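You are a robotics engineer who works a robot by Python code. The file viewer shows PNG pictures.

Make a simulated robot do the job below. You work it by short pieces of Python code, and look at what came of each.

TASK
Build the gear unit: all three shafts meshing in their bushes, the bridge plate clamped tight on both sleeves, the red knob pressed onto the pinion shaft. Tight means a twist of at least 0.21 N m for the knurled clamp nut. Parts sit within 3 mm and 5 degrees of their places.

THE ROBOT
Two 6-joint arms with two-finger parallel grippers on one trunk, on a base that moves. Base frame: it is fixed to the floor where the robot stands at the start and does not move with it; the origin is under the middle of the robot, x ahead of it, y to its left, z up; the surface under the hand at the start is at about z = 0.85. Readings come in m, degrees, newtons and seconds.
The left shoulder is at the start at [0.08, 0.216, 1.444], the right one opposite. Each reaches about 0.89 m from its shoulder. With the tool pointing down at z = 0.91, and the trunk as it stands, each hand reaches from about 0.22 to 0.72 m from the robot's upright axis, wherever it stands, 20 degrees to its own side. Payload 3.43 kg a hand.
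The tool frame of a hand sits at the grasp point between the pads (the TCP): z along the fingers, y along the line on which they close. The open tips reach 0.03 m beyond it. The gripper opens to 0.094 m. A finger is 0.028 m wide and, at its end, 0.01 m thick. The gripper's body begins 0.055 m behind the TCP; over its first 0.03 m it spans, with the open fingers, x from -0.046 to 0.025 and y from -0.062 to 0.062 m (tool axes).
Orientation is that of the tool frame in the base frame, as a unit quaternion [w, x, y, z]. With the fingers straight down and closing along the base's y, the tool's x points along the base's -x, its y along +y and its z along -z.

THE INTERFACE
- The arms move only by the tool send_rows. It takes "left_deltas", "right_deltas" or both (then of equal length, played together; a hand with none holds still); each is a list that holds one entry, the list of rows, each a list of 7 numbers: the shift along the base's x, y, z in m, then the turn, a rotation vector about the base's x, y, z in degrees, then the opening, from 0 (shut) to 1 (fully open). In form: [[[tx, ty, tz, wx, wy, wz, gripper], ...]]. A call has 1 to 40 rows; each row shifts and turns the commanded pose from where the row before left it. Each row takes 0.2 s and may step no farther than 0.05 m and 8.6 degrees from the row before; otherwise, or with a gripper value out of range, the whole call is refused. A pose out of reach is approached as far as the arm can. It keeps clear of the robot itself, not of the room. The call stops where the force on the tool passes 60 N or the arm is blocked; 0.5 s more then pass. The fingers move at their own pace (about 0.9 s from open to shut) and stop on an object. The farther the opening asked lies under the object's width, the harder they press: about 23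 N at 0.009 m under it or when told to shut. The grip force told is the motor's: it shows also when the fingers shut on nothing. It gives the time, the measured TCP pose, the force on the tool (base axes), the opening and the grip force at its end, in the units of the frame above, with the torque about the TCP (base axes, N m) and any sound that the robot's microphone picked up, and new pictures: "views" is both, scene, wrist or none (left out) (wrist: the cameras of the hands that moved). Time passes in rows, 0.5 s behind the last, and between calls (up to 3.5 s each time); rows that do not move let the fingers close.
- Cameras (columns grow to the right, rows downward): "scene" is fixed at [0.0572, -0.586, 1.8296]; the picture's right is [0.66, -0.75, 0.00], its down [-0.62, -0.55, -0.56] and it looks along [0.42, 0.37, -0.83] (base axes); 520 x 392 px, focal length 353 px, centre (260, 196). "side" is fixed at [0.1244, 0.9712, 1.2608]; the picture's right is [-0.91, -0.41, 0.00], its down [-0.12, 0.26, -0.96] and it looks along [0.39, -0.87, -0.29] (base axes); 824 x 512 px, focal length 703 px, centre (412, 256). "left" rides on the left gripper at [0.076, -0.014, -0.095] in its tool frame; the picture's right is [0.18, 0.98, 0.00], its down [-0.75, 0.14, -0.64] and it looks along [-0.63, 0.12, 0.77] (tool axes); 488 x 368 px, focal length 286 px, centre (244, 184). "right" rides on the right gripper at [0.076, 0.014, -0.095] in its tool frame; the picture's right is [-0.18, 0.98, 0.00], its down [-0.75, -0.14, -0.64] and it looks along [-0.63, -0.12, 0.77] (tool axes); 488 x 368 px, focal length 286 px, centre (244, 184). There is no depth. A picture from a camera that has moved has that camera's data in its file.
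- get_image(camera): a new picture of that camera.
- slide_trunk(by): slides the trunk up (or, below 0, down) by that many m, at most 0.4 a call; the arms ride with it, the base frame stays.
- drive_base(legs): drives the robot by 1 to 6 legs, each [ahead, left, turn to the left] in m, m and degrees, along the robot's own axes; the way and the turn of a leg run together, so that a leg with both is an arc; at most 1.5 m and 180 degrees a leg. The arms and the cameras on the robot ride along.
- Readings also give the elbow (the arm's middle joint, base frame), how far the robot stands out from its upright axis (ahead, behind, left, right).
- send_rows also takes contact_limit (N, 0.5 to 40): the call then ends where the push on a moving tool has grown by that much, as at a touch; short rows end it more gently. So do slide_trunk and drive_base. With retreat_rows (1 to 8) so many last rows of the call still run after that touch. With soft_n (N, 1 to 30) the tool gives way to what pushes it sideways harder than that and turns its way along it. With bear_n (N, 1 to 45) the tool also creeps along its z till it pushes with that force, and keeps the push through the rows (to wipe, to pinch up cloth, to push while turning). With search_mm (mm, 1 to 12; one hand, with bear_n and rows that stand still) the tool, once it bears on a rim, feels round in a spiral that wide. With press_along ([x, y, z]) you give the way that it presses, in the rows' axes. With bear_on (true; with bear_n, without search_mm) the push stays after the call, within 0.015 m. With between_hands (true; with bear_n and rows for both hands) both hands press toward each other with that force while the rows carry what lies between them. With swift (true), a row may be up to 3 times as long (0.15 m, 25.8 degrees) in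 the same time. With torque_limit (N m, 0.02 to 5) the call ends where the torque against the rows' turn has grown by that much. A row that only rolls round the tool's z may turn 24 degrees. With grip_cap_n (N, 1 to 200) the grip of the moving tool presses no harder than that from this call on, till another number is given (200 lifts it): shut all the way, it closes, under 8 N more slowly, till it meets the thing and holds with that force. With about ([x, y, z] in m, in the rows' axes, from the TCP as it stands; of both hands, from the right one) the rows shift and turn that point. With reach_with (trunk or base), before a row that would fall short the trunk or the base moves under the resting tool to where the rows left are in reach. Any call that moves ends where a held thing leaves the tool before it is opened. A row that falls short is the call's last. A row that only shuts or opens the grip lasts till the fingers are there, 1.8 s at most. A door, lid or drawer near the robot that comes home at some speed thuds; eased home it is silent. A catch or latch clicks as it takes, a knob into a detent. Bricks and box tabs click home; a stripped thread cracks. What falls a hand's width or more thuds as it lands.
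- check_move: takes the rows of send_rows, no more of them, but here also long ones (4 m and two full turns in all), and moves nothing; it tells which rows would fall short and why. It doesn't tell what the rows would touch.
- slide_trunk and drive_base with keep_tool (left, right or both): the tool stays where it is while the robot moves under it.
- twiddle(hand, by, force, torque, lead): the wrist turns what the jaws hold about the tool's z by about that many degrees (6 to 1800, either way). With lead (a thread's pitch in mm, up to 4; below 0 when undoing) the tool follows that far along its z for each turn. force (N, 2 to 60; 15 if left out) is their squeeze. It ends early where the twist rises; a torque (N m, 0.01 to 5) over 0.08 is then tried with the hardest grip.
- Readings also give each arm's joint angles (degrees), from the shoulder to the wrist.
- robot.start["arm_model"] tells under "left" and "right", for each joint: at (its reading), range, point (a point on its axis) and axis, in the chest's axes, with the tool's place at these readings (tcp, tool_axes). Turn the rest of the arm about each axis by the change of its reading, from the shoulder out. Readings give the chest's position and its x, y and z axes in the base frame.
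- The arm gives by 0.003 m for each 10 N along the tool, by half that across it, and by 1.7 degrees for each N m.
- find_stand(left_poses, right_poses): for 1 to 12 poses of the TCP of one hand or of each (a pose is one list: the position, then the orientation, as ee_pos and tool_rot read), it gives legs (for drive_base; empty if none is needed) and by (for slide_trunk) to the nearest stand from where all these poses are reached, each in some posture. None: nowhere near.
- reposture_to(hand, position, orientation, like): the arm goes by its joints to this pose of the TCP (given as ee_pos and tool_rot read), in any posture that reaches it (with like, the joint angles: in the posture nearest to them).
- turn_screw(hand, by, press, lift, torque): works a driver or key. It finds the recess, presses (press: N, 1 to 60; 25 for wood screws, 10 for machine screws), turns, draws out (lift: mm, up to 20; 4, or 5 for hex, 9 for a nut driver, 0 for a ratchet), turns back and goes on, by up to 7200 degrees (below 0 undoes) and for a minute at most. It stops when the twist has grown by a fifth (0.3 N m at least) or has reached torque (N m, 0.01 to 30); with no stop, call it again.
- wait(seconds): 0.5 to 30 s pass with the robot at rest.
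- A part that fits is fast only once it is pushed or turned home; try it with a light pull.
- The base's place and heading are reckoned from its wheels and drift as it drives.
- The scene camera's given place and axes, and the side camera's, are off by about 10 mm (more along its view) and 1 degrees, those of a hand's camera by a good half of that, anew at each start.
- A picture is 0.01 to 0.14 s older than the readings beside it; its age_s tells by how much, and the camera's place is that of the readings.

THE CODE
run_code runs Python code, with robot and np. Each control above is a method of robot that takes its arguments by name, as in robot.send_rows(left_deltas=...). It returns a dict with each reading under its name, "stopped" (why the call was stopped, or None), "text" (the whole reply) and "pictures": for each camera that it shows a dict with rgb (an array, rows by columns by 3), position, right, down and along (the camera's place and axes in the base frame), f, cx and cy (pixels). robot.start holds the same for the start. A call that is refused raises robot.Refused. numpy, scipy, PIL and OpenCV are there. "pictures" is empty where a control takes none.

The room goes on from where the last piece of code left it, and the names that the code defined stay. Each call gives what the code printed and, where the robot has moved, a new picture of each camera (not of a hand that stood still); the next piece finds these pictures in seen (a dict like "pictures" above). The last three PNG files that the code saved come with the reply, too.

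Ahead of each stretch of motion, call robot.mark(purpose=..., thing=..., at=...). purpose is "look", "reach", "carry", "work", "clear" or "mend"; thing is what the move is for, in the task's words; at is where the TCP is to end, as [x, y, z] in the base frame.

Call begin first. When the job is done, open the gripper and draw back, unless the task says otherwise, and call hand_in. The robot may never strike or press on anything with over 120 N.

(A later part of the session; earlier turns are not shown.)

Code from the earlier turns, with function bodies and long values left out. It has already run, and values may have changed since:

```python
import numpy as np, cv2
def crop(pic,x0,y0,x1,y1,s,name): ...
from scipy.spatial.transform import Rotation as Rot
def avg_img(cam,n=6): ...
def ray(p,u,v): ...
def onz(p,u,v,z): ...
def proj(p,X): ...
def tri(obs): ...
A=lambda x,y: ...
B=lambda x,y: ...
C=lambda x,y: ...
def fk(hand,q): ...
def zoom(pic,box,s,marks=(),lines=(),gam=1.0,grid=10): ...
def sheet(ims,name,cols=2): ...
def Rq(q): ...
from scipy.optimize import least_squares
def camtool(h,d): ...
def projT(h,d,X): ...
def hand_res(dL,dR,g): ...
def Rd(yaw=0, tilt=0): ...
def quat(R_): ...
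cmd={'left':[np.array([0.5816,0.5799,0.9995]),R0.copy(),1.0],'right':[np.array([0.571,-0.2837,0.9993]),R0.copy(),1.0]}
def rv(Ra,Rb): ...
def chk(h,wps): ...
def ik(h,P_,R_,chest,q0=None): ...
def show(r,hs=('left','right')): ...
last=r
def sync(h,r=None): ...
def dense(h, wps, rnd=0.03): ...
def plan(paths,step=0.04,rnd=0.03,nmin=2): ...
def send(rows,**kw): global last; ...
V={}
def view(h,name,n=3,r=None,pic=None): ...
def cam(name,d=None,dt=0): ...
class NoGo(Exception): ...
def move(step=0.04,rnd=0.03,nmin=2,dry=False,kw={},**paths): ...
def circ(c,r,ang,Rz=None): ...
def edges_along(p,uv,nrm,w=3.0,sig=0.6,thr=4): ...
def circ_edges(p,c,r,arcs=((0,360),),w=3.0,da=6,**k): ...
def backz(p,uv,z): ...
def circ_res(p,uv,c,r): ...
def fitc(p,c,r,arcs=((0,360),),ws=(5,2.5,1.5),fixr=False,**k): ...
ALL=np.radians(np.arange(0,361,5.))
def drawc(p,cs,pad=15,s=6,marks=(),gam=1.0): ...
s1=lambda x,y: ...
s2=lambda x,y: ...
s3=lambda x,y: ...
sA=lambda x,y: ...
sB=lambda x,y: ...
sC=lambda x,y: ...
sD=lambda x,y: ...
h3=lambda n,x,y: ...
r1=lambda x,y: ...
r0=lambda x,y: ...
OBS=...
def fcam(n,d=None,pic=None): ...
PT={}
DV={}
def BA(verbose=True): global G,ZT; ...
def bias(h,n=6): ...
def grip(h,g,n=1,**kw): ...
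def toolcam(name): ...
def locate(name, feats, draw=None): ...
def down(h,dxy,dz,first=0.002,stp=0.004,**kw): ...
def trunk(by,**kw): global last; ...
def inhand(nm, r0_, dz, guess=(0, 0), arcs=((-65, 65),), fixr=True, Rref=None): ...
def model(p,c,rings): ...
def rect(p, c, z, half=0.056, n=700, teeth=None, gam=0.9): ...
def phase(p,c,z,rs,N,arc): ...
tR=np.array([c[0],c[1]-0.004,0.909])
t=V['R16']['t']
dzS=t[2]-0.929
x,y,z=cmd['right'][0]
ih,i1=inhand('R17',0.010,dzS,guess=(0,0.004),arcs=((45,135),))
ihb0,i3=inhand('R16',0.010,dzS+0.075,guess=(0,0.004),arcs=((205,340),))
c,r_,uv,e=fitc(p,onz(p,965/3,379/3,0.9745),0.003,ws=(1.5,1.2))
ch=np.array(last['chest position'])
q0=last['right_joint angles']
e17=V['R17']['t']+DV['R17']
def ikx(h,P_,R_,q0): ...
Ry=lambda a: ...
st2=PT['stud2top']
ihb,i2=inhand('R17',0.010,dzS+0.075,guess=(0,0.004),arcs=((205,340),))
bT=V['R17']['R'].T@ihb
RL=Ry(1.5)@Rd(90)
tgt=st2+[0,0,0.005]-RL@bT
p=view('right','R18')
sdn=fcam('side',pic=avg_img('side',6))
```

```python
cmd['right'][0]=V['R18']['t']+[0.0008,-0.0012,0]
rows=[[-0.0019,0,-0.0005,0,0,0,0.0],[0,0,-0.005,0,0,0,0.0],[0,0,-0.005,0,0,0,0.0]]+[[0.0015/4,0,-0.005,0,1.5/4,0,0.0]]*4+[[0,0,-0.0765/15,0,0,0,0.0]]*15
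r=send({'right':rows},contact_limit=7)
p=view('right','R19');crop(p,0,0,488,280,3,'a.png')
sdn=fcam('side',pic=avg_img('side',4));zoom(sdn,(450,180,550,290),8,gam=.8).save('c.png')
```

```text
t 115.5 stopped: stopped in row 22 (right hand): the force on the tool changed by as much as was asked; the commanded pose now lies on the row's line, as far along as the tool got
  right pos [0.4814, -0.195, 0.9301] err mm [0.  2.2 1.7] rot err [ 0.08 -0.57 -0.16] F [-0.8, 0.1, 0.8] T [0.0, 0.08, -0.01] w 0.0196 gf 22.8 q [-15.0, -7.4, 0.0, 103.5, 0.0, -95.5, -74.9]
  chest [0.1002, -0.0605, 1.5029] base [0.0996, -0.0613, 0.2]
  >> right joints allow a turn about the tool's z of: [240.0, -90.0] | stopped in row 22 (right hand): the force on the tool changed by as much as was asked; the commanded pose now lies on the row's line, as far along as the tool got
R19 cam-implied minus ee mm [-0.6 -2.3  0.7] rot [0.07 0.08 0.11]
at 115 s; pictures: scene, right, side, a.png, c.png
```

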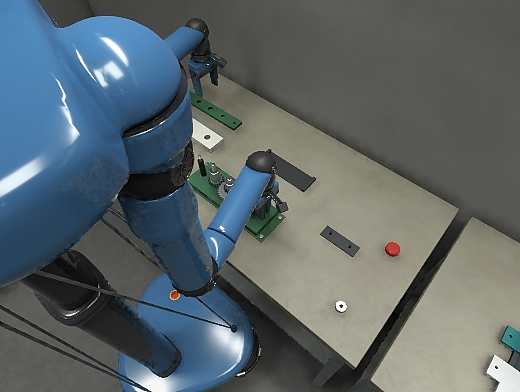

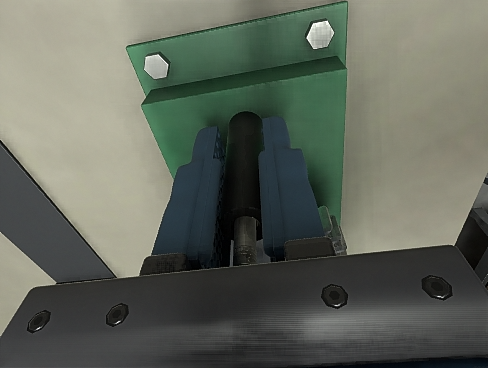

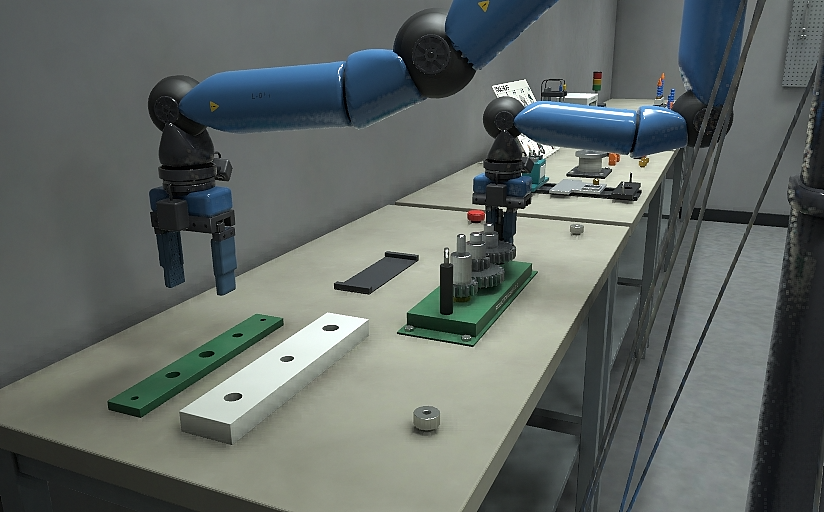

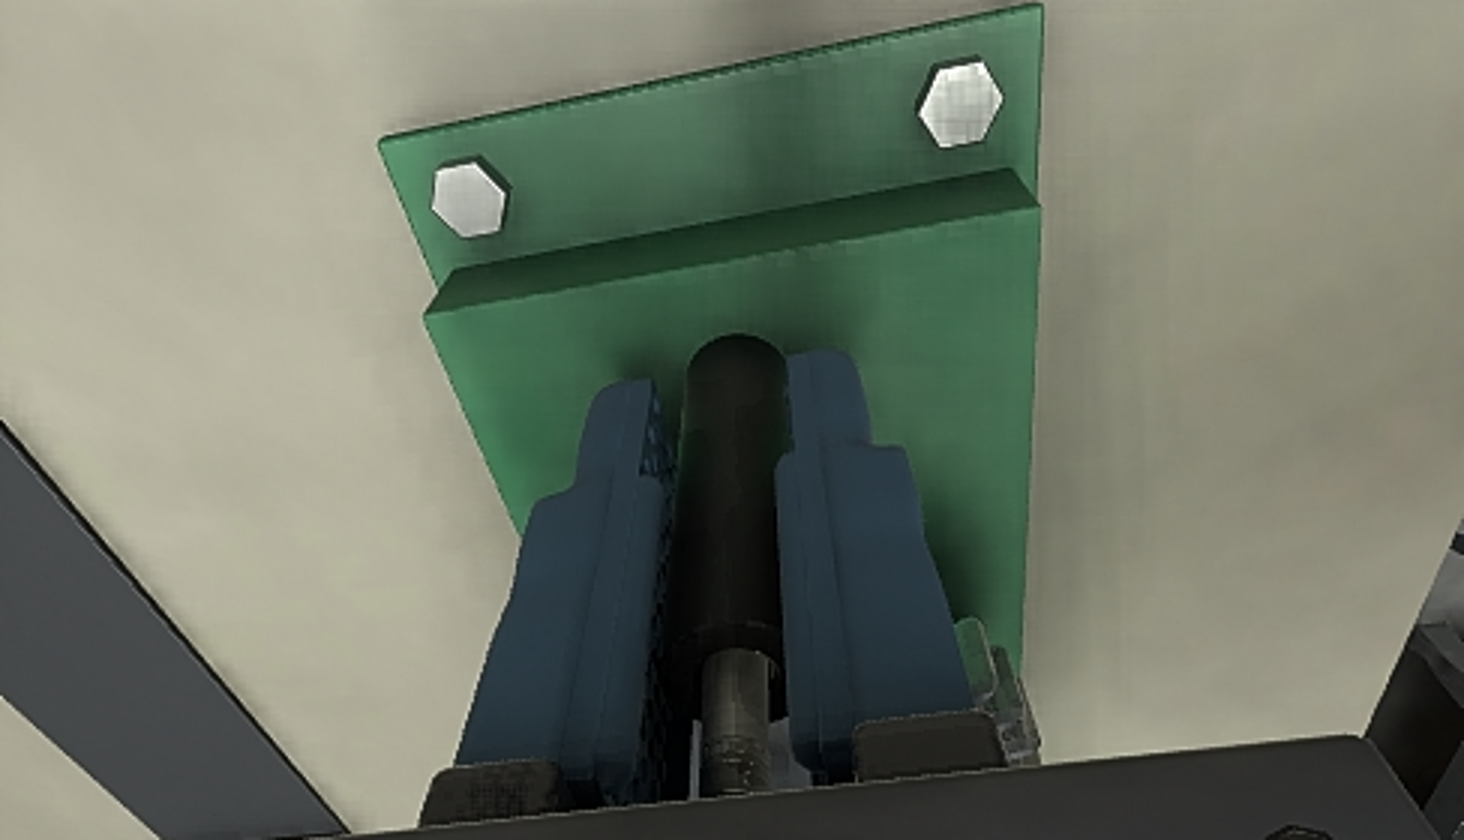

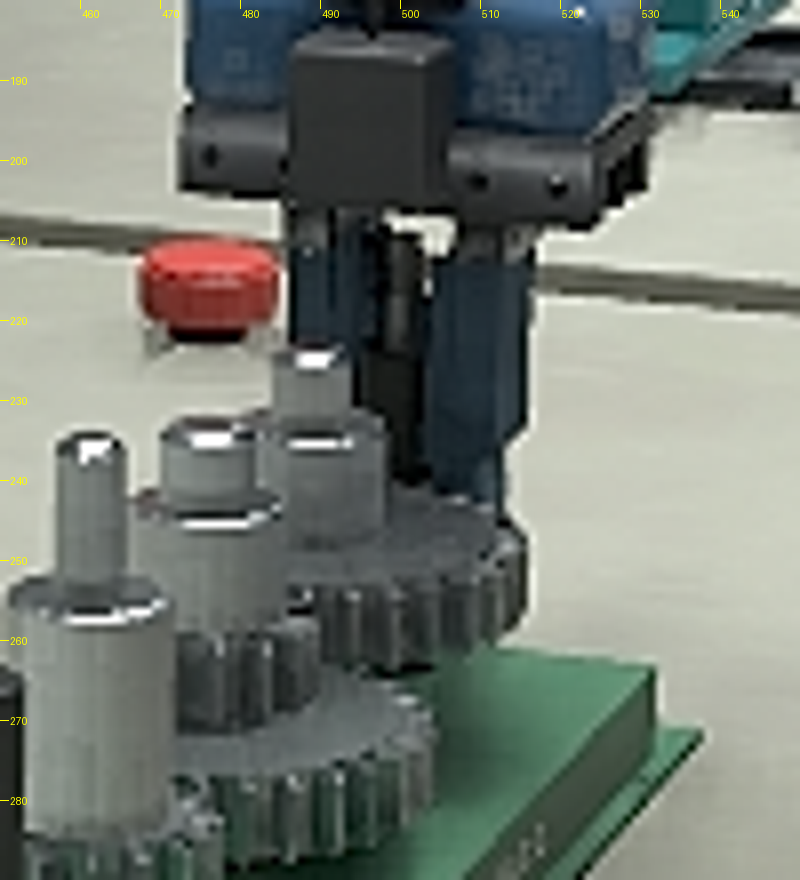

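```python
cmd['right'][0]=V['R19']['t'].copy();x,y,z=cmd['right'][0]
robot.mark(purpose='clear',thing='second sleeve',at=[float(x),float(y-0.04),0.99])
grip('right',0.33)
n2=PT['nut2']
robot.mark(purpose='reach',thing='bridge plate and clamp nut',at=[0.738,0.3046,0.8815])
move(right=[((x,y-0.045,0.975),),((0.45,-0.40,1.0),Rd(45),0.45),((n2[0],n2[1],1.0),Rd(0),0.52)],rnd=0.04)
p=view('right','R20')
sdn=fcam('side',pic=avg_img('side',6));zoom(sdn,(430,190,540,320),7,gam=.8,lines=[proj(sdn,circ([*st2[:2],z_],.01,ALL)) for z_ in(0.9495,)]).save('c.png')
trunk(-0.08)
view('left','L31');view('right','R21')
sheet([zoom(cam('L31'),(60,0,440,260),2.4,grid=40),zoom(cam('R21'),(170,40,320,200),4,grid=20,gam=.8)],'a.png')
sheet([zoom(sdn,(560,215,595,245),18,gam=.8),zoom(sdn,(405,398,448,440),14,gam=.8),zoom(sdn,(460,200,492,230),18,gam=.8)],'b.png',3)
```

```text
t 116.2 stopped: None
  right pos [0.4817, -0.1949, 0.9298] err mm [ 0.6  1.2 -0.7] rot err [ 0.08 -0.57 -0.16] F [-0.5, 0.5, -0.1] T [-0.02, 0.0, -0.01] w 0.0315 gf 0.0 q [-15.0, -7.4, 0.0, 103.4, 0.0, -95.4, -74.9]
  chest [0.1003, -0.0605, 1.5029] base [0.0996, -0.0613, 0.2]
  >> right joints allow a turn about the tool's z of: [240.0, -90.0]
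t 120.2 stopped: None
  right pos [0.4093, -0.5378, 0.9996] err mm [-2.   0.4 -0.4] rot err [-0.23 -0.34 -0.11] F [-0.2, 0.7, 0.3] T [0.01, 0.0, -0.01] w 0.0486 gf 0.1 q [48.8, -0.5, 0.0, 108.7, 0.1, -107.9, -48.7]
  chest [0.1002, -0.0604, 1.5029] base [0.0996, -0.0613, 0.2]
  >> right joints allow a turn about the tool's z of: [220.0, -120.0]
R20 cam-implied minus ee mm [0.3 1.4 0.1] rot [0.14 0.14 0.06]
t 121.8 stopped: None
  left pos [0.7394, 0.3025, 0.9068] err mm [ 1.4 -1.5 -3.2] rot err [-0.24  0.08  0.13] F [-0.7, 0.0, 0.0] T [-0.04, -0.02, -0.03] w 0.0727 gf 0.2 q [14.9, 40.5, 0.0, 45.2, 0.2, -85.8, 76.2]
  right pos [0.4092, -0.5379, 0.9205] err mm [-2.1  0.3  0.5] rot err [-0.23 -0.34 -0.11] F [-0.5, -0.3, -0.5] T [0.0, 0.01, 0.01] w 0.0486 gf 0.0 q [48.7, -0.6, 0.0, 108.8, 0.0, -107.8, -48.7]
  chest [0.1006, -0.0599, 1.4235] base [0.0996, -0.0613, 0.2]
[-0.755, 0.085]
L31 cam-implied minus ee mm [-0.9  0.5 -0.2] rot [ 0.    0.03 -0.04]
R21 cam-implied minus ee mm [ 0.3  0.8 -1.3] rot [-0.02  0.08  0.07]
at 122 s; pictures: scene, right, left, side, c.png, a.png, b.png
```

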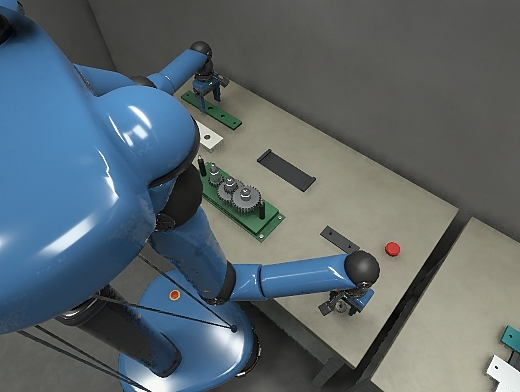

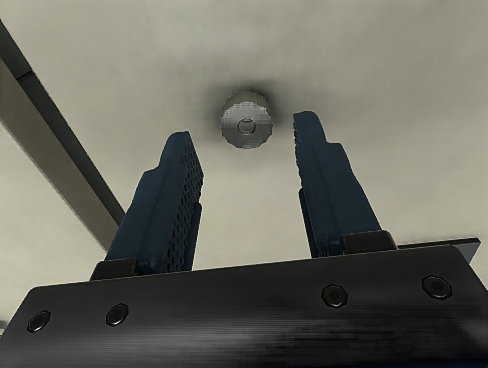

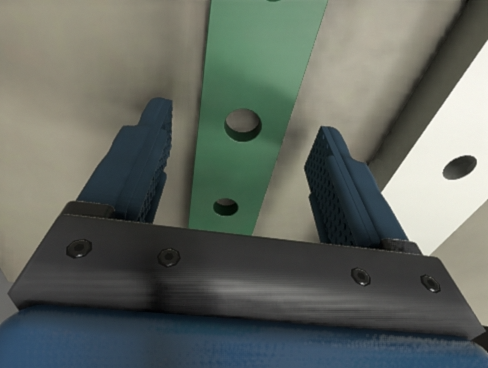

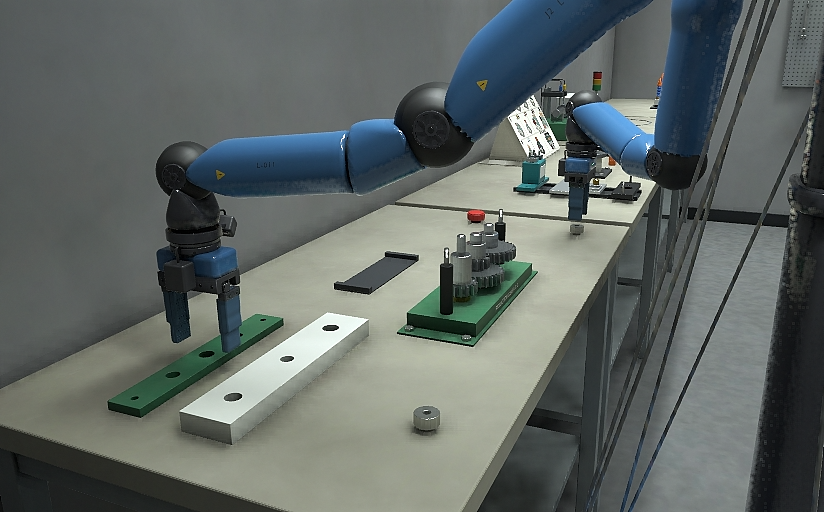

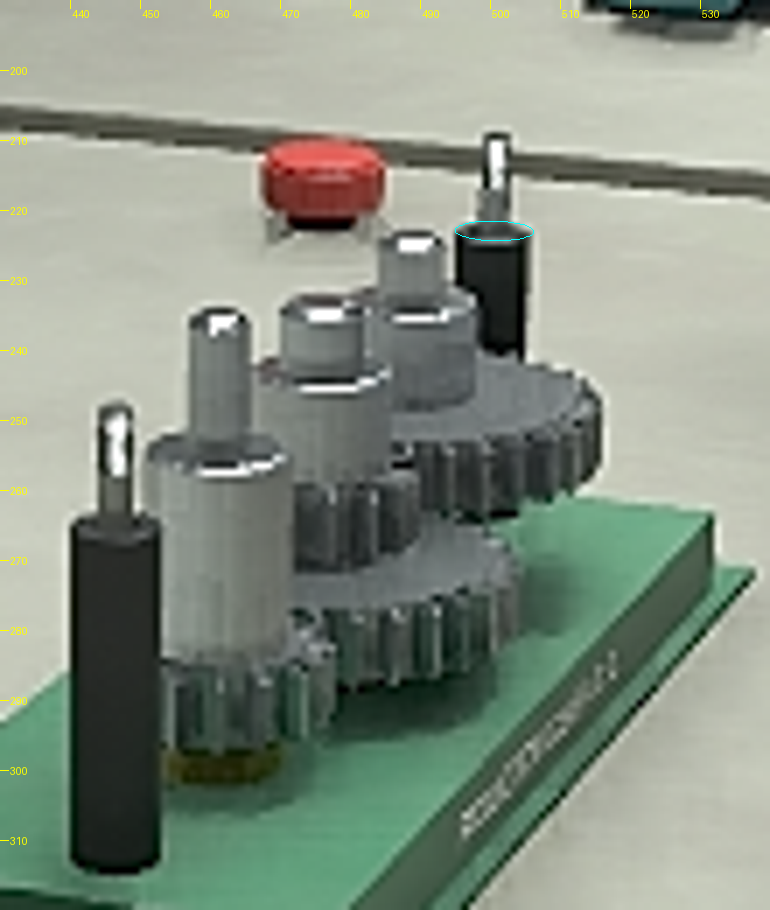

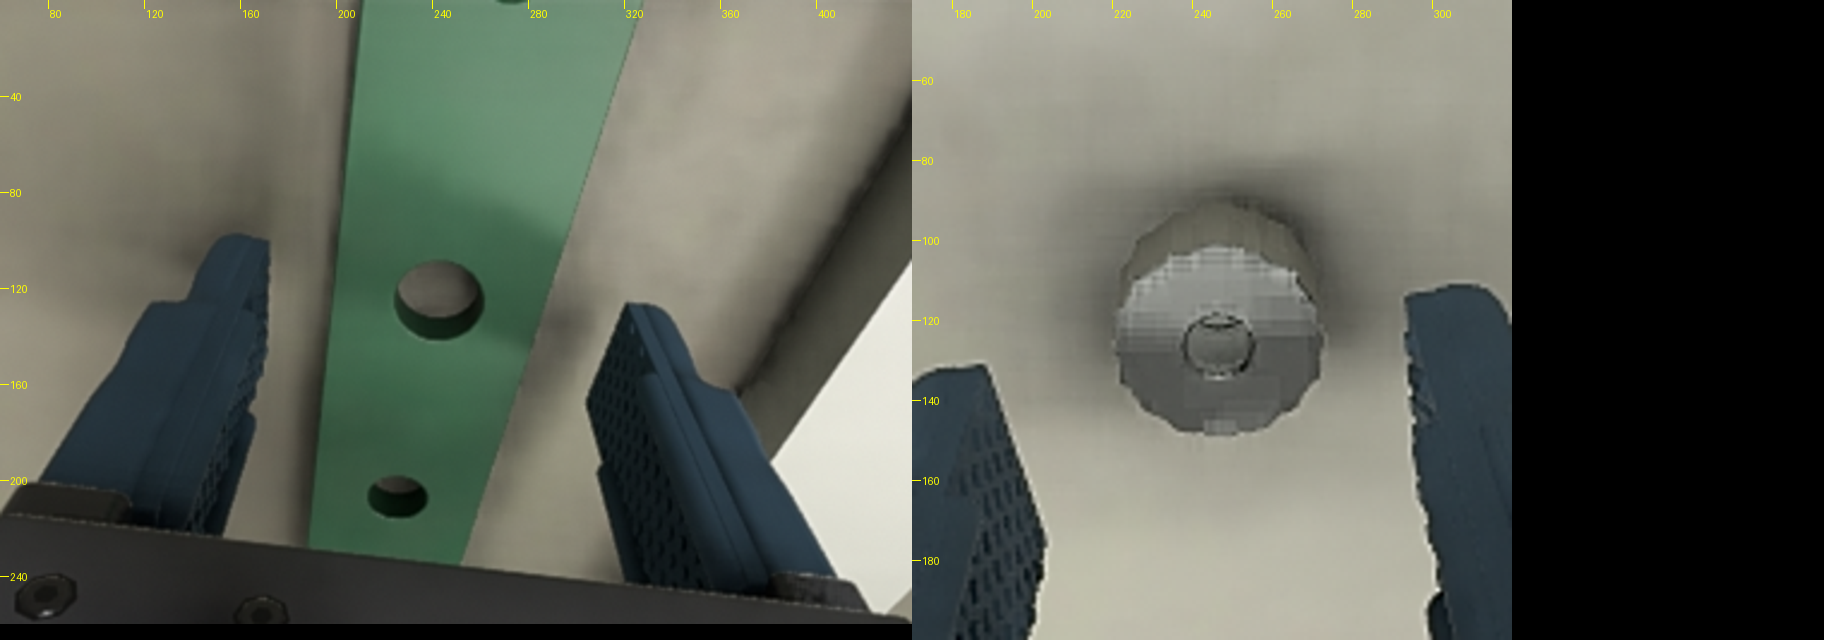

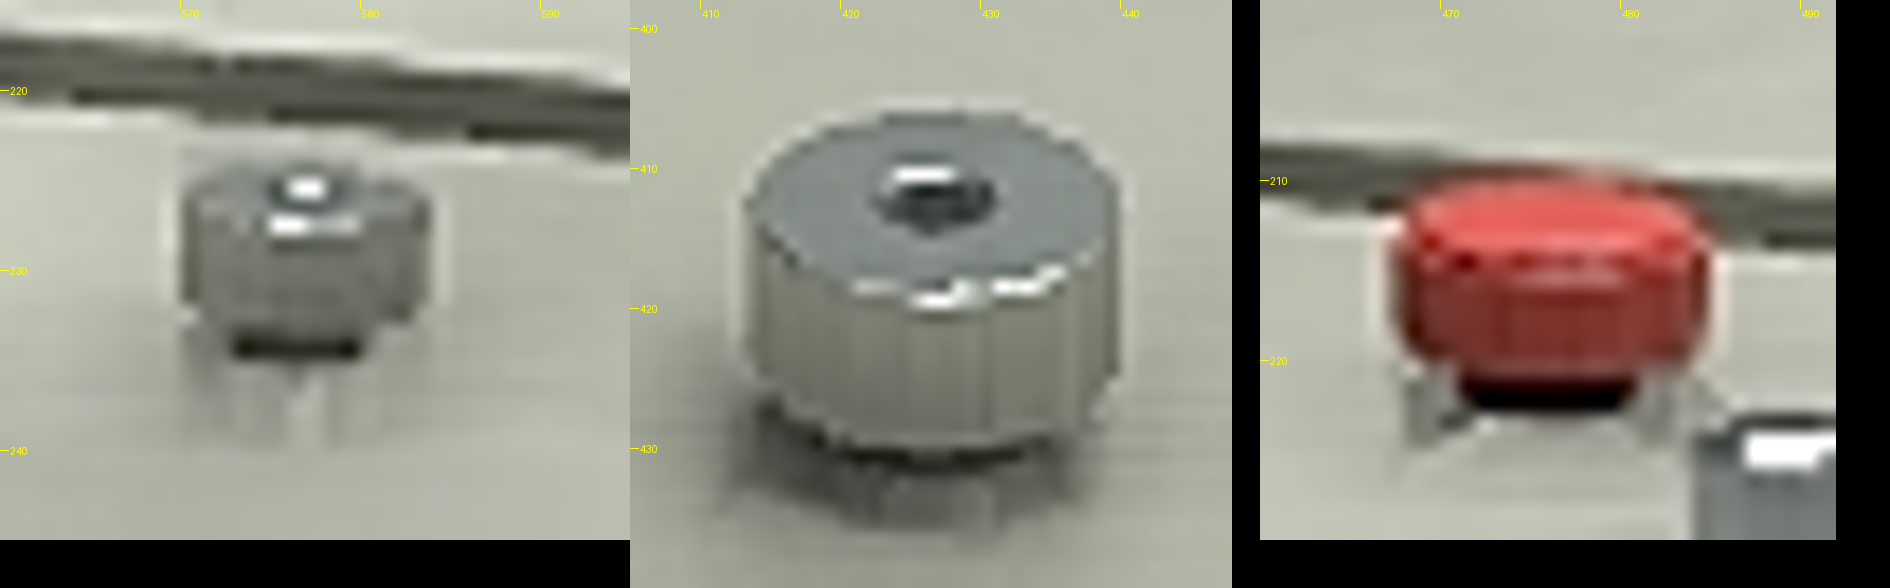

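```python
pl=cam('L31');res={}
for k,r0_ in(('h3',.0105),('h2',.009)):
    c_,r_,uv,e=fitc(pl,[*PT[k][:2],0.8615],r0_,ws=(4,2,1.5));print(k,c_,r_,e,(c_-V['L31']['t'])*1e3);res[k]=c_;OBS[k].append(('L31',*proj(pl,c_),0.2))
d=res['h2']-res['h3'];print('plate dir',np.degrees(np.arctan2(d[1],d[0])),'tool yaw',np.degrees(np.arctan2(-V['L31']['R'][1,0],-V['L31']['R'][0,0])))
def line_edges(p,A_,B_,n=40,w=3):
    X=np.linspace(A_,B_,n);uv=proj(p,X);t=proj(p,X+(np.array(B_)-A_)*1e-3)-uv;t/=np.linalg.norm(t,axis=1)[:,None]
    return edges_along(p,uv,np.stack([t[:,1],-t[:,0]],1),w)
for sx in(-1,1):
    c_=res['h3'];A_=c_+[sx*0.0245+0.001,-0.06,0];B_=c_+[sx*0.0245-0.0015,0.085,0]
    X=backz(pl,line_edges(pl,A_,B_,w=4),0.8615);k_=np.polyfit(X[:,1]-c_[1],X[:,0]-c_[0],1);print('edge',sx,90-np.degrees(np.arctan(k_[0])),k_[1]*1e3,len(X))
for nm in('R20','R21'):
    p=cam(nm)
    c0=np.array([*PT['nut2'][:2],0.8685]) if nm=='R20' else onz(p,246.7,126,0.8685)
    c_,r_,uv,e=fitc(p,c0,0.0148,arcs=((-95,95),),ws=(5,3,2));print(nm,c_,r_,e,(c_-V[nm]['t'])*1e3)
    if nm=='R20': i0=drawc(p,[(c_,r_)],s=8,marks=uv)
cN=c_;sheet([i0,drawc(p,[(c_,r_),(c_-[0,0,.0135],r_)],s=8,marks=uv)],'a.png')
```

```text
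h3 [0.7387 0.3044 0.8615] 0.010513435231907791 0.18839235256691808 [ -0.2345   1.6184 -45.2055]
h2 [0.7376 0.3703 0.8615] 0.008825476361238784 0.12304390673999492 [ -1.3128  67.4967 -45.2055]
plate dir 90.93776257744258 tool yaw 91.0902223656602
edge -1 90.89852604019859 -24.838044959997198 40
edge 1 90.9529756112725 24.642716183647565 38
R20 [ 0.4107 -0.5359  0.8685] 0.014303982570948882 0.24310904127126237 [   1.1955    1.244  -131.1495]
R21 [ 0.4107 -0.537   0.8685] 0.01430219218339866 0.34031810331587725 [  1.3133   0.5045 -51.3567]
at 122 s; pictures: a.png
```

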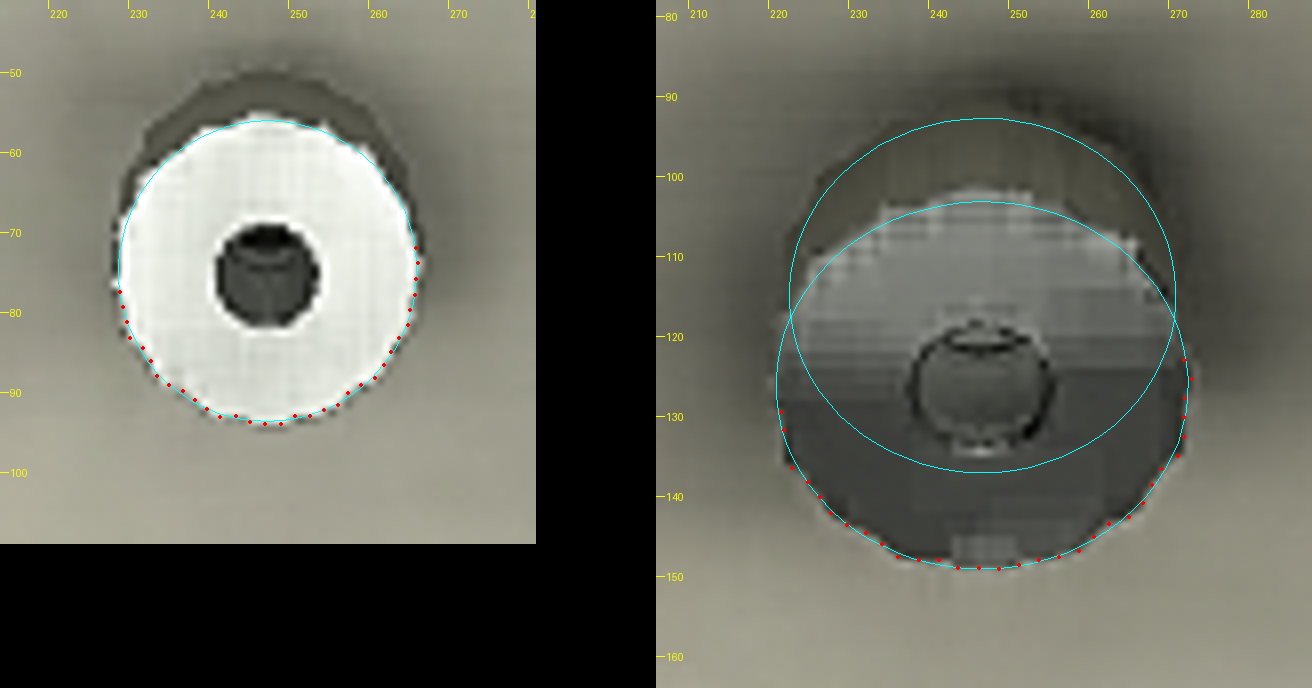

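```python
cmd['left'][0]=V['L31']['t'].copy();cmd['right'][0]=V['R21']['t'].copy()
tL=np.array([0.7387,0.305,0.8825]);tR=np.array([0.4105,-0.5371,0.886])
move(left=[(tL,None,0.70)],right=[(tR,None,0.48)],step=0.015)
view('left','L32');view('right','R22')
pl=cam('L32');t=V['L32']['t']
c_,r_,uv,e=fitc(pl,[0.7387,0.305,0.8603],0.0105,ws=(4,2,1.5));print(c_,r_,e,(c_-t)*1e3)
dzN=V['R22']['t'][2]-0.868
ih,i1=inhand('R22',0.0146,dzN,arcs=((-95,95),),fixr=False)
sheet([zoom(pl,(100,0,400,240),3,grid=40),i1],'a.png')
sdn=fcam('side',pic=avg_img('side',4));zoom(sdn,(100,290,300,420),6,gam=.8).save('c.png')
```

```text
t 123.2 stopped: None
  left pos [0.7399, 0.3045, 0.8826] err mm [ 1.2 -0.5  0.1] rot err [-0.24  0.08  0.13] F [-0.4, -1.2, -0.2] T [0.01, 0.0, 0.03] w 0.0668 gf 0.0 q [15.1, 42.6, 0.0, 36.9, 0.2, -79.7, 76.0]
  right pos [0.4093, -0.5377, 0.883] err mm [-1.2 -0.6 -3. ] rot err [-0.23 -0.34 -0.11] F [-0.6, 0.7, 0.7] T [0.04, 0.0, 0.02] w 0.0457 gf 0.1 q [48.6, -1.3, 0.0, 103.1, 0.0, -101.6, -48.6]
  chest [0.1006, -0.0599, 1.4235] base [0.0996, -0.0613, 0.2]
  >> left joints allow a turn about the tool's z of: [240.0, -90.0] | right joints allow a turn about the tool's z of: [220.0, -120.0]
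L32 cam-implied minus ee mm [-0.4 -1.6  0.9] rot [ 0.05 -0.02 -0.14]
R22 cam-implied minus ee mm [1.3 0.6 1.4] rot [0.02 0.15 0.25]
[0.7389 0.3041 0.8603] 0.01056710275772955 0.18750682404537503 [ -0.7403   0.4195 -22.7287]
R22 in hand mm [  0.29   0.43 -15.71] r 14.24 e 0.35 28
at 123 s; pictures: scene, right, left, side, a.png, c.png
```

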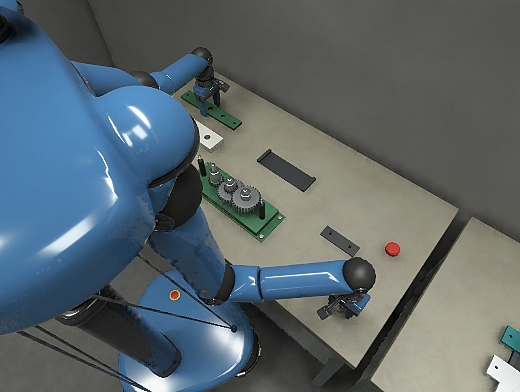

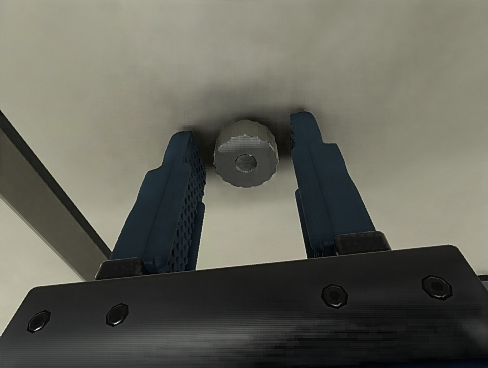

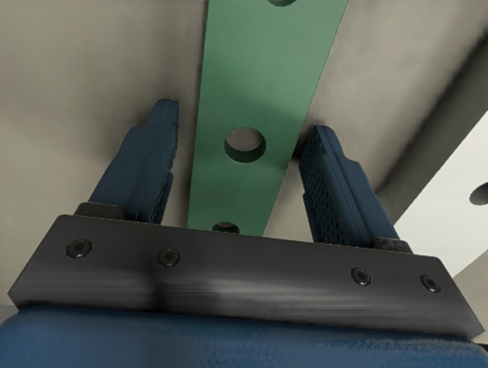

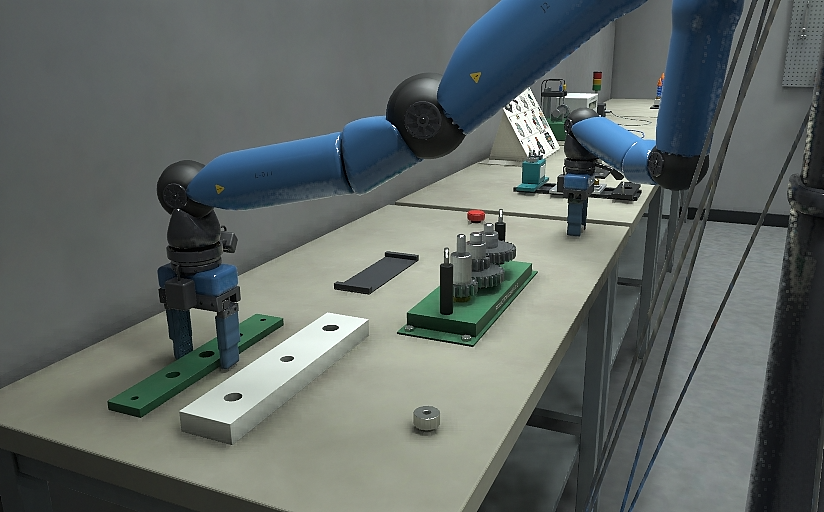

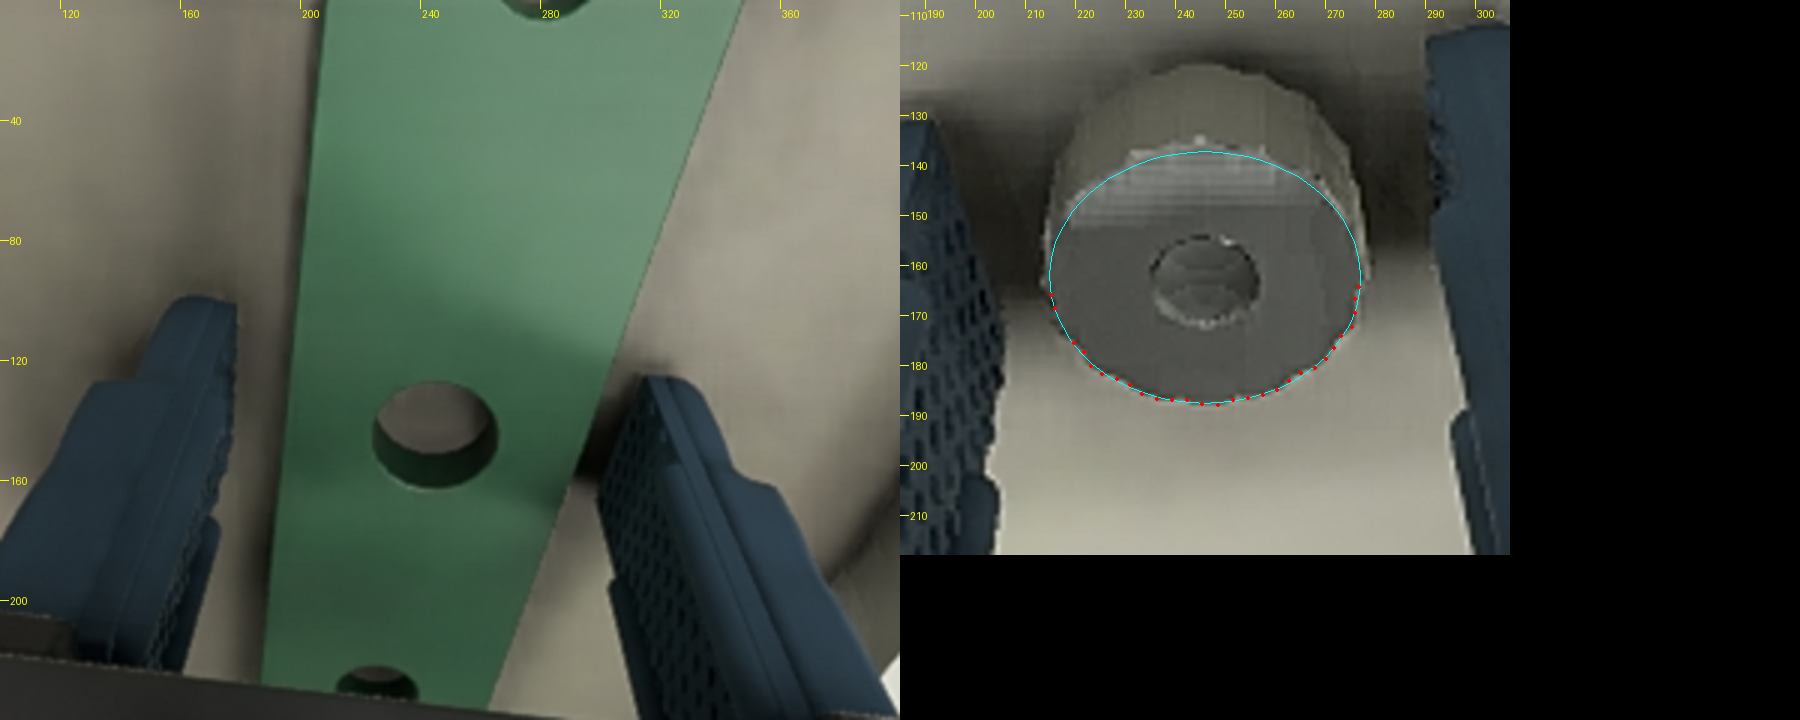

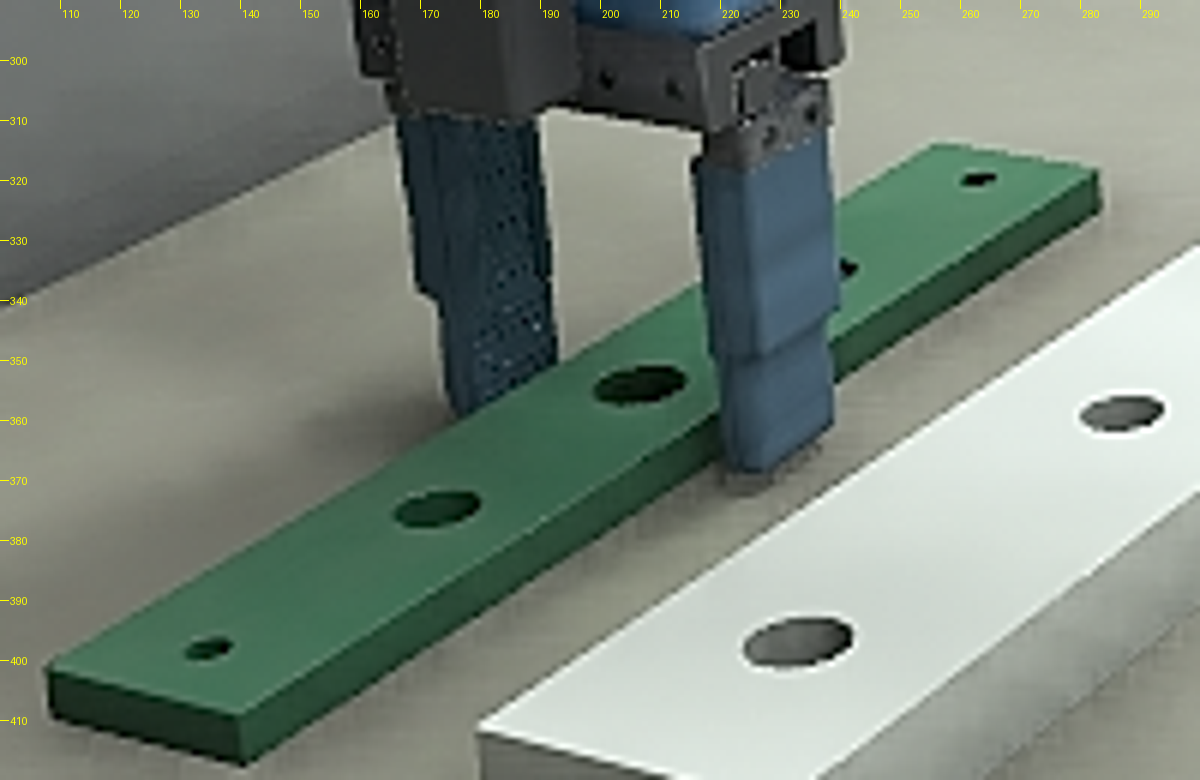

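```python
dzP=V['L32']['t'][2]-0.8603
robot.mark(purpose='carry',thing='bridge plate',at=[0.4816,-0.061,0.982])
send({'left':[[0,0,0,0,0,0,0.0]],'right':[[0,0,0,0,0,0,0.0]]})
view('left','L33')
trunk(0.08)
view('left','L34');view('right','R23')
def plate_in_hand(nm,verbose=True):
    q=toolcam(nm);z=-dzP
    c3,r3,uv3,e3=fitc(q,[0,0,z],0.0105,ws=(4,2,1.5))
    out={'h3':c3,'r':r3}
    for sy in(-1,1):
        X=backz(q,line_edges(q,np.array([-0.055,sy*0.025,z]),np.array([-0.022,sy*0.025,z]),w=3),z);X2=backz(q,line_edges(q,np.array([0.045,sy*0.025,z]),np.array([0.06,sy*0.025,z]),n=10,w=3),z)
        out[sy]=(X[:,1].mean(),X[:,0].mean(),X2[:,1].mean() if len(X2) else None)
    c4=fitc(q,c3+[-0.069,0,0],0.0075,arcs=((-55,55),),fixr=True,ws=(5,2,1.5))[0]
    c2=fitc(q,c3+[0.066,0,0],0.009,arcs=((120,240),),fixr=True,ws=(4,2,1.5))[0]
    print(nm,'h3',np.round(c3*1e3,2),round(r3*1e3,2),'h4',np.round(c4*1e3,2),'h2',np.round(c2*1e3,2),'edges',{k:np.round(np.array(out[k],float)*1e3,2).tolist() for k in(-1,1)})
    return c3,c4,c2
for nm in('L32','L33','L34'): plate_in_hand(nm)
inhand('R23',0.0143,dzN,arcs=((-60,60),))
sdn=fcam('side',pic=avg_img('side',6));t=V['L34']['t']
box=[t+[sx*0.025-sy*0.149*0.0166,sy*0.149,-dzP] for sx,sy in((-1,-1),(1,-1),(1,1),(-1,1),(-1,-1))]
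zoom(sdn,(90,230,300,370),6,gam=.8,lines=[proj(sdn,box)]).save('c.png');crop(cam('L34'),60,0,440,260,3,'a.png')
```

```text
t 124.8 stopped: None
  left pos [0.739, 0.3054, 0.8836] err mm [0.3 0.4 1.1] rot err [-0.16  0.16  0.13] F [-1.2, 0.9, -0.2] T [-0.09, -0.02, -0.03] w 0.05 gf 23.0 q [15.1, 42.9, 0.0, 36.4, 0.1, -79.5, 76.0]
  right pos [0.4097, -0.5377, 0.8832] err mm [-0.8 -0.6 -2.8] rot err [-0.23 -0.23 -0.11] F [0.1, -0.4, 0.2] T [-0.03, 0.0, -0.01] w 0.0291 gf 23.2 q [48.6, -1.2, 0.0, 103.1, 0.0, -101.7, -48.5]
  chest [0.1006, -0.0598, 1.4235] base [0.0996, -0.0613, 0.2]
  >> left joints allow a turn about the tool's z of: [240.0, -90.0] | right joints allow a turn about the tool's z of: [220.0, -120.0]
L33 cam-implied minus ee mm [-0.2 -1.4 -1.5] rot [ 0.01  0.08 -0.16]
t 126.4 stopped: None
  left pos [0.7391, 0.3036, 0.9626] err mm [ 0.4 -1.4  0.1] rot err [-0.16  0.16  0.13] F [0.7, 0.3, -4.0] T [-0.02, -0.02, 0.01] w 0.05 gf 23.3 q [15.0, 42.5, 0.0, 37.3, 0.1, -80.1, 76.1]
  right pos [0.4104, -0.5377, 0.9642] err mm [-0.1 -0.6 -1.8] rot err [-0.23 -0.34 -0.11] F [-0.9, 1.2, -0.1] T [-0.05, -0.01, 0.02] w 0.0291 gf 23.5 q [48.6, -1.2, 0.0, 103.2, 0.0, -101.7, -48.6]
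  chest [0.101, -0.0596, 1.5032] base [0.0995, -0.0613, 0.2]
[-0.835, 0.005]
L34 cam-implied minus ee mm [-0.5  1.2  0.3] rot [-0.16 -0.03 -0.1 ]
R23 cam-implied minus ee mm [-0.7  1.1  0.9] rot [-0.02  0.21  0.1 ]
L32 h3 [  0.5    0.7  -22.73] 10.57 h4 [-68.42   0.83 -22.73] h2 [ 67.3    0.51 -22.73] edges {-1: [-24.04, -36.73, -24.22], 1: [25.77, -38.39, 25.54]}
L33 h3 [  1.04   0.34 -22.73] 10.63 h4 [-68.34   0.5  -22.73] h2 [ 68.18   0.23 -22.73] edges {-1: [-24.57, -38.54, -24.92], 1: [25.53, -38.43, 25.29]}
L34 h3 [  1.1    0.33 -22.73] 10.62 h4 [-68.31   0.48 -22.73] h2 [ 67.9    0.06 -22.73] edges {-1: [-24.53, -38.55, -26.08], 1: [25.45, -38.44, 25.25]}
R23 in hand mm [ -0.28  -0.27 -15.71] r 14.3 e 0.31 18
at 126 s; pictures: scene, right, left, side, c.png, a.png
```

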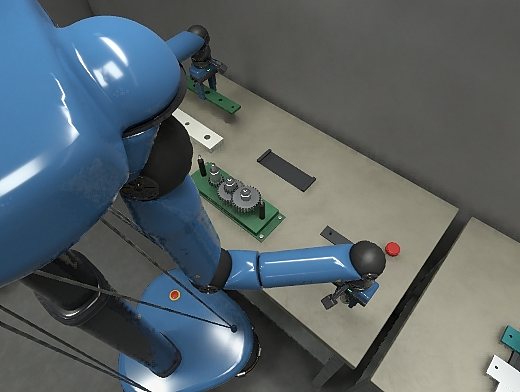

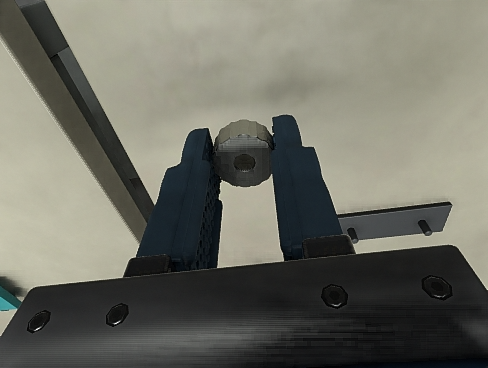

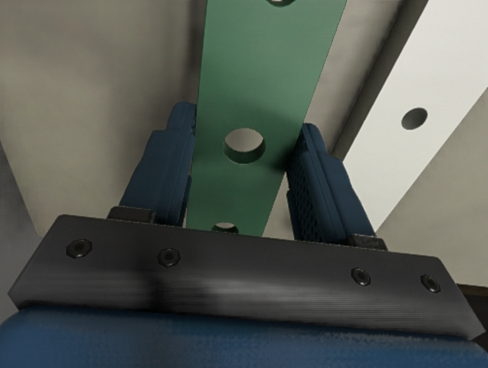

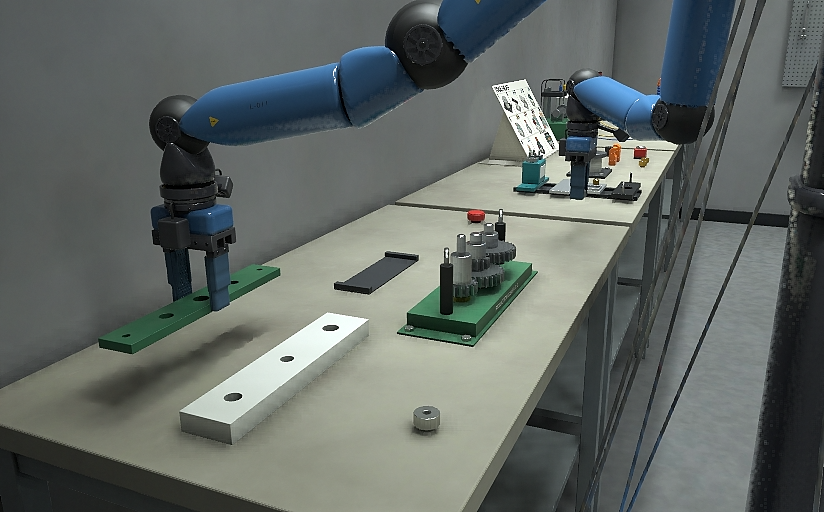

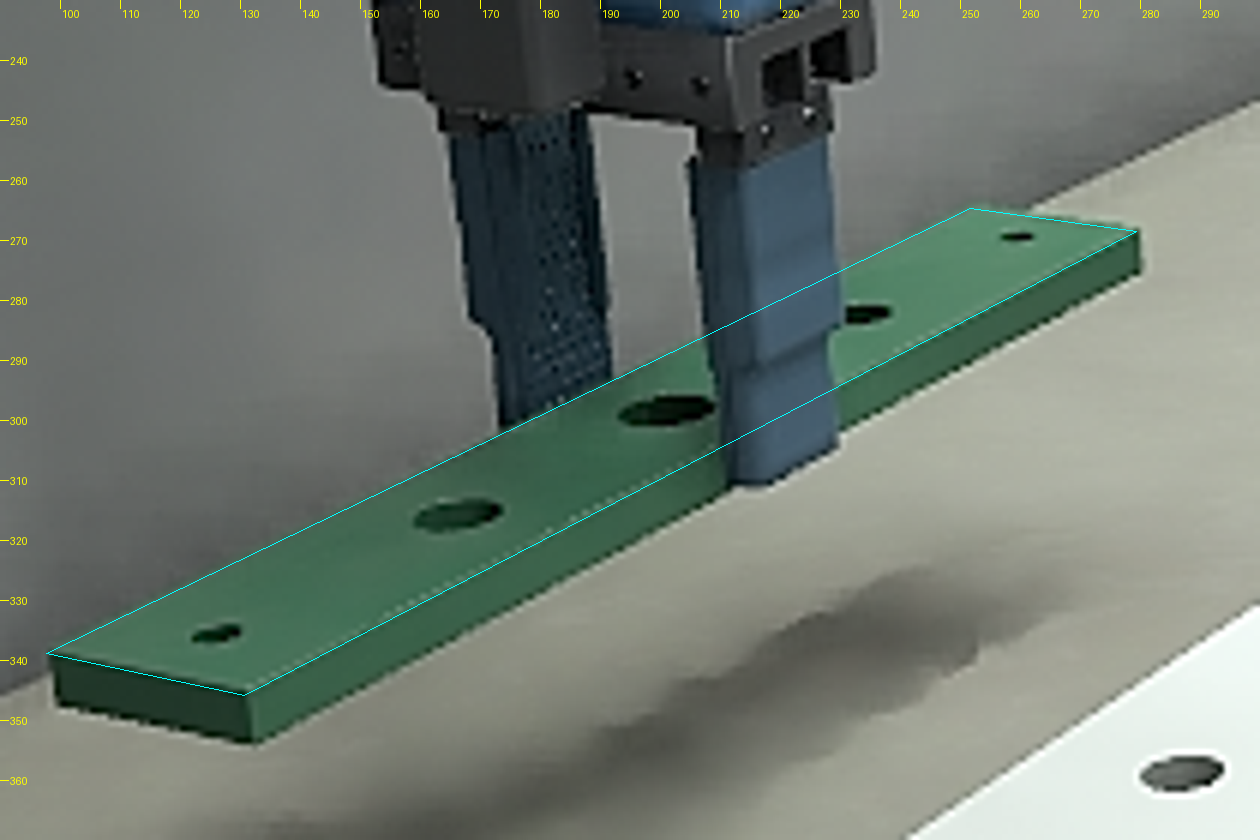

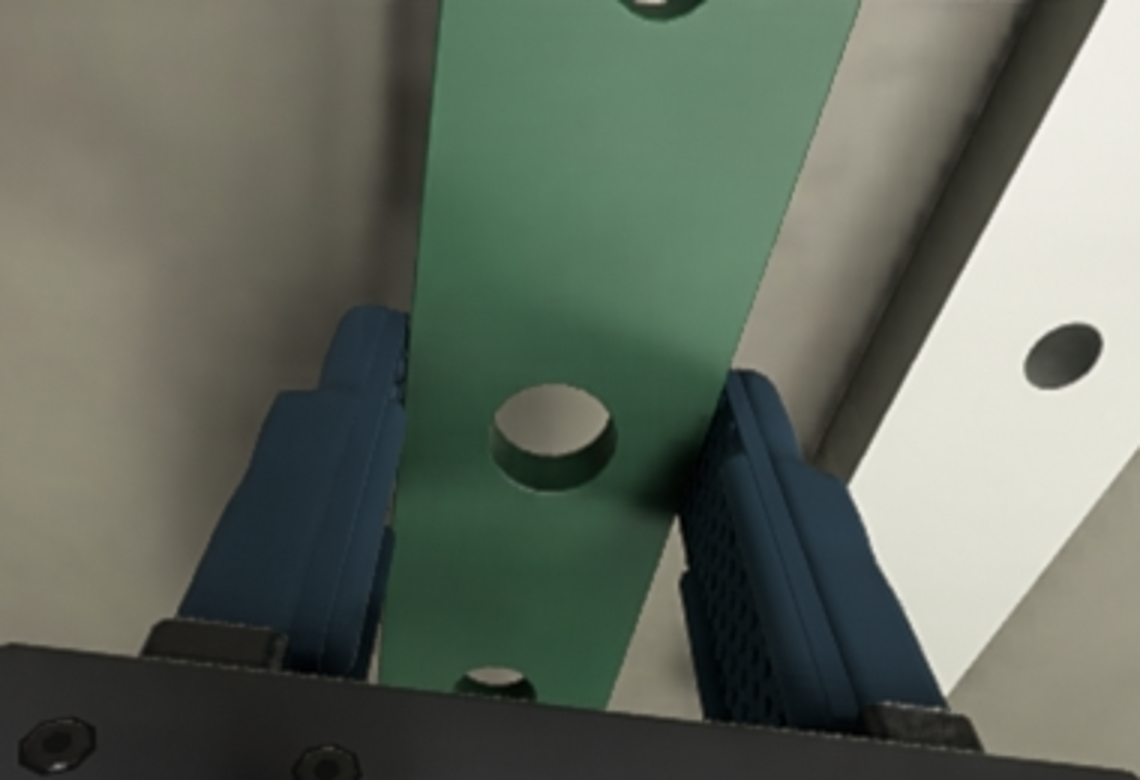

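```python
cmd['left'][0]=V['L34']['t'].copy();cmd['right'][0]=V['R23']['t'].copy()
tP=np.array([0.4813,-0.060,1.0195])
move(left=[((0.71,0.23,1.025),Rd(25)),((0.58,0.02,1.03),Rd(-75)),(tP+[0.012,0.006,0.006],Rd(-89.85)),(tP,)],rnd=0.05,step=0.038)
p=view('left','L35');plate_in_hand('L35');crop(p,0,0,488,280,3,'a.png')
sdn=fcam('side',pic=avg_img('side',8));zoom(sdn,(410,190,540,290),10,gam=.7).save('c.png')
```

```text
t 133.0 stopped: None
  left pos [0.4817, -0.0602, 1.0197] err mm [ 0.4 -0.2  0.2] rot err [ 0.16 -0.16  0.34] F [-0.7, 0.3, -4.8] T [-0.02, -0.04, 0.0] w 0.05 gf 23.1 q [-35.7, 3.7, 0.0, 107.5, -0.3, -111.2, -53.8]
  chest [0.1007, -0.06, 1.5032] base [0.0996, -0.0613, 0.2]
  >> left joints allow a turn about the tool's z of: [110.0, -220.0]
L35 cam-implied minus ee mm [-1.3 -0.3  0. ] rot [ 0.08 -0.04 -0.06]
L35 h3 [  1.16   0.17 -22.73] 10.66 h4 [-68.17   0.26 -22.73] h2 [ 68.14   0.32 -22.73] edges {-1: [-24.81, -38.27, -26.19], 1: [25.26, -38.46, 25.33]}
at 133 s; pictures: scene, left, side, a.png, c.png
```

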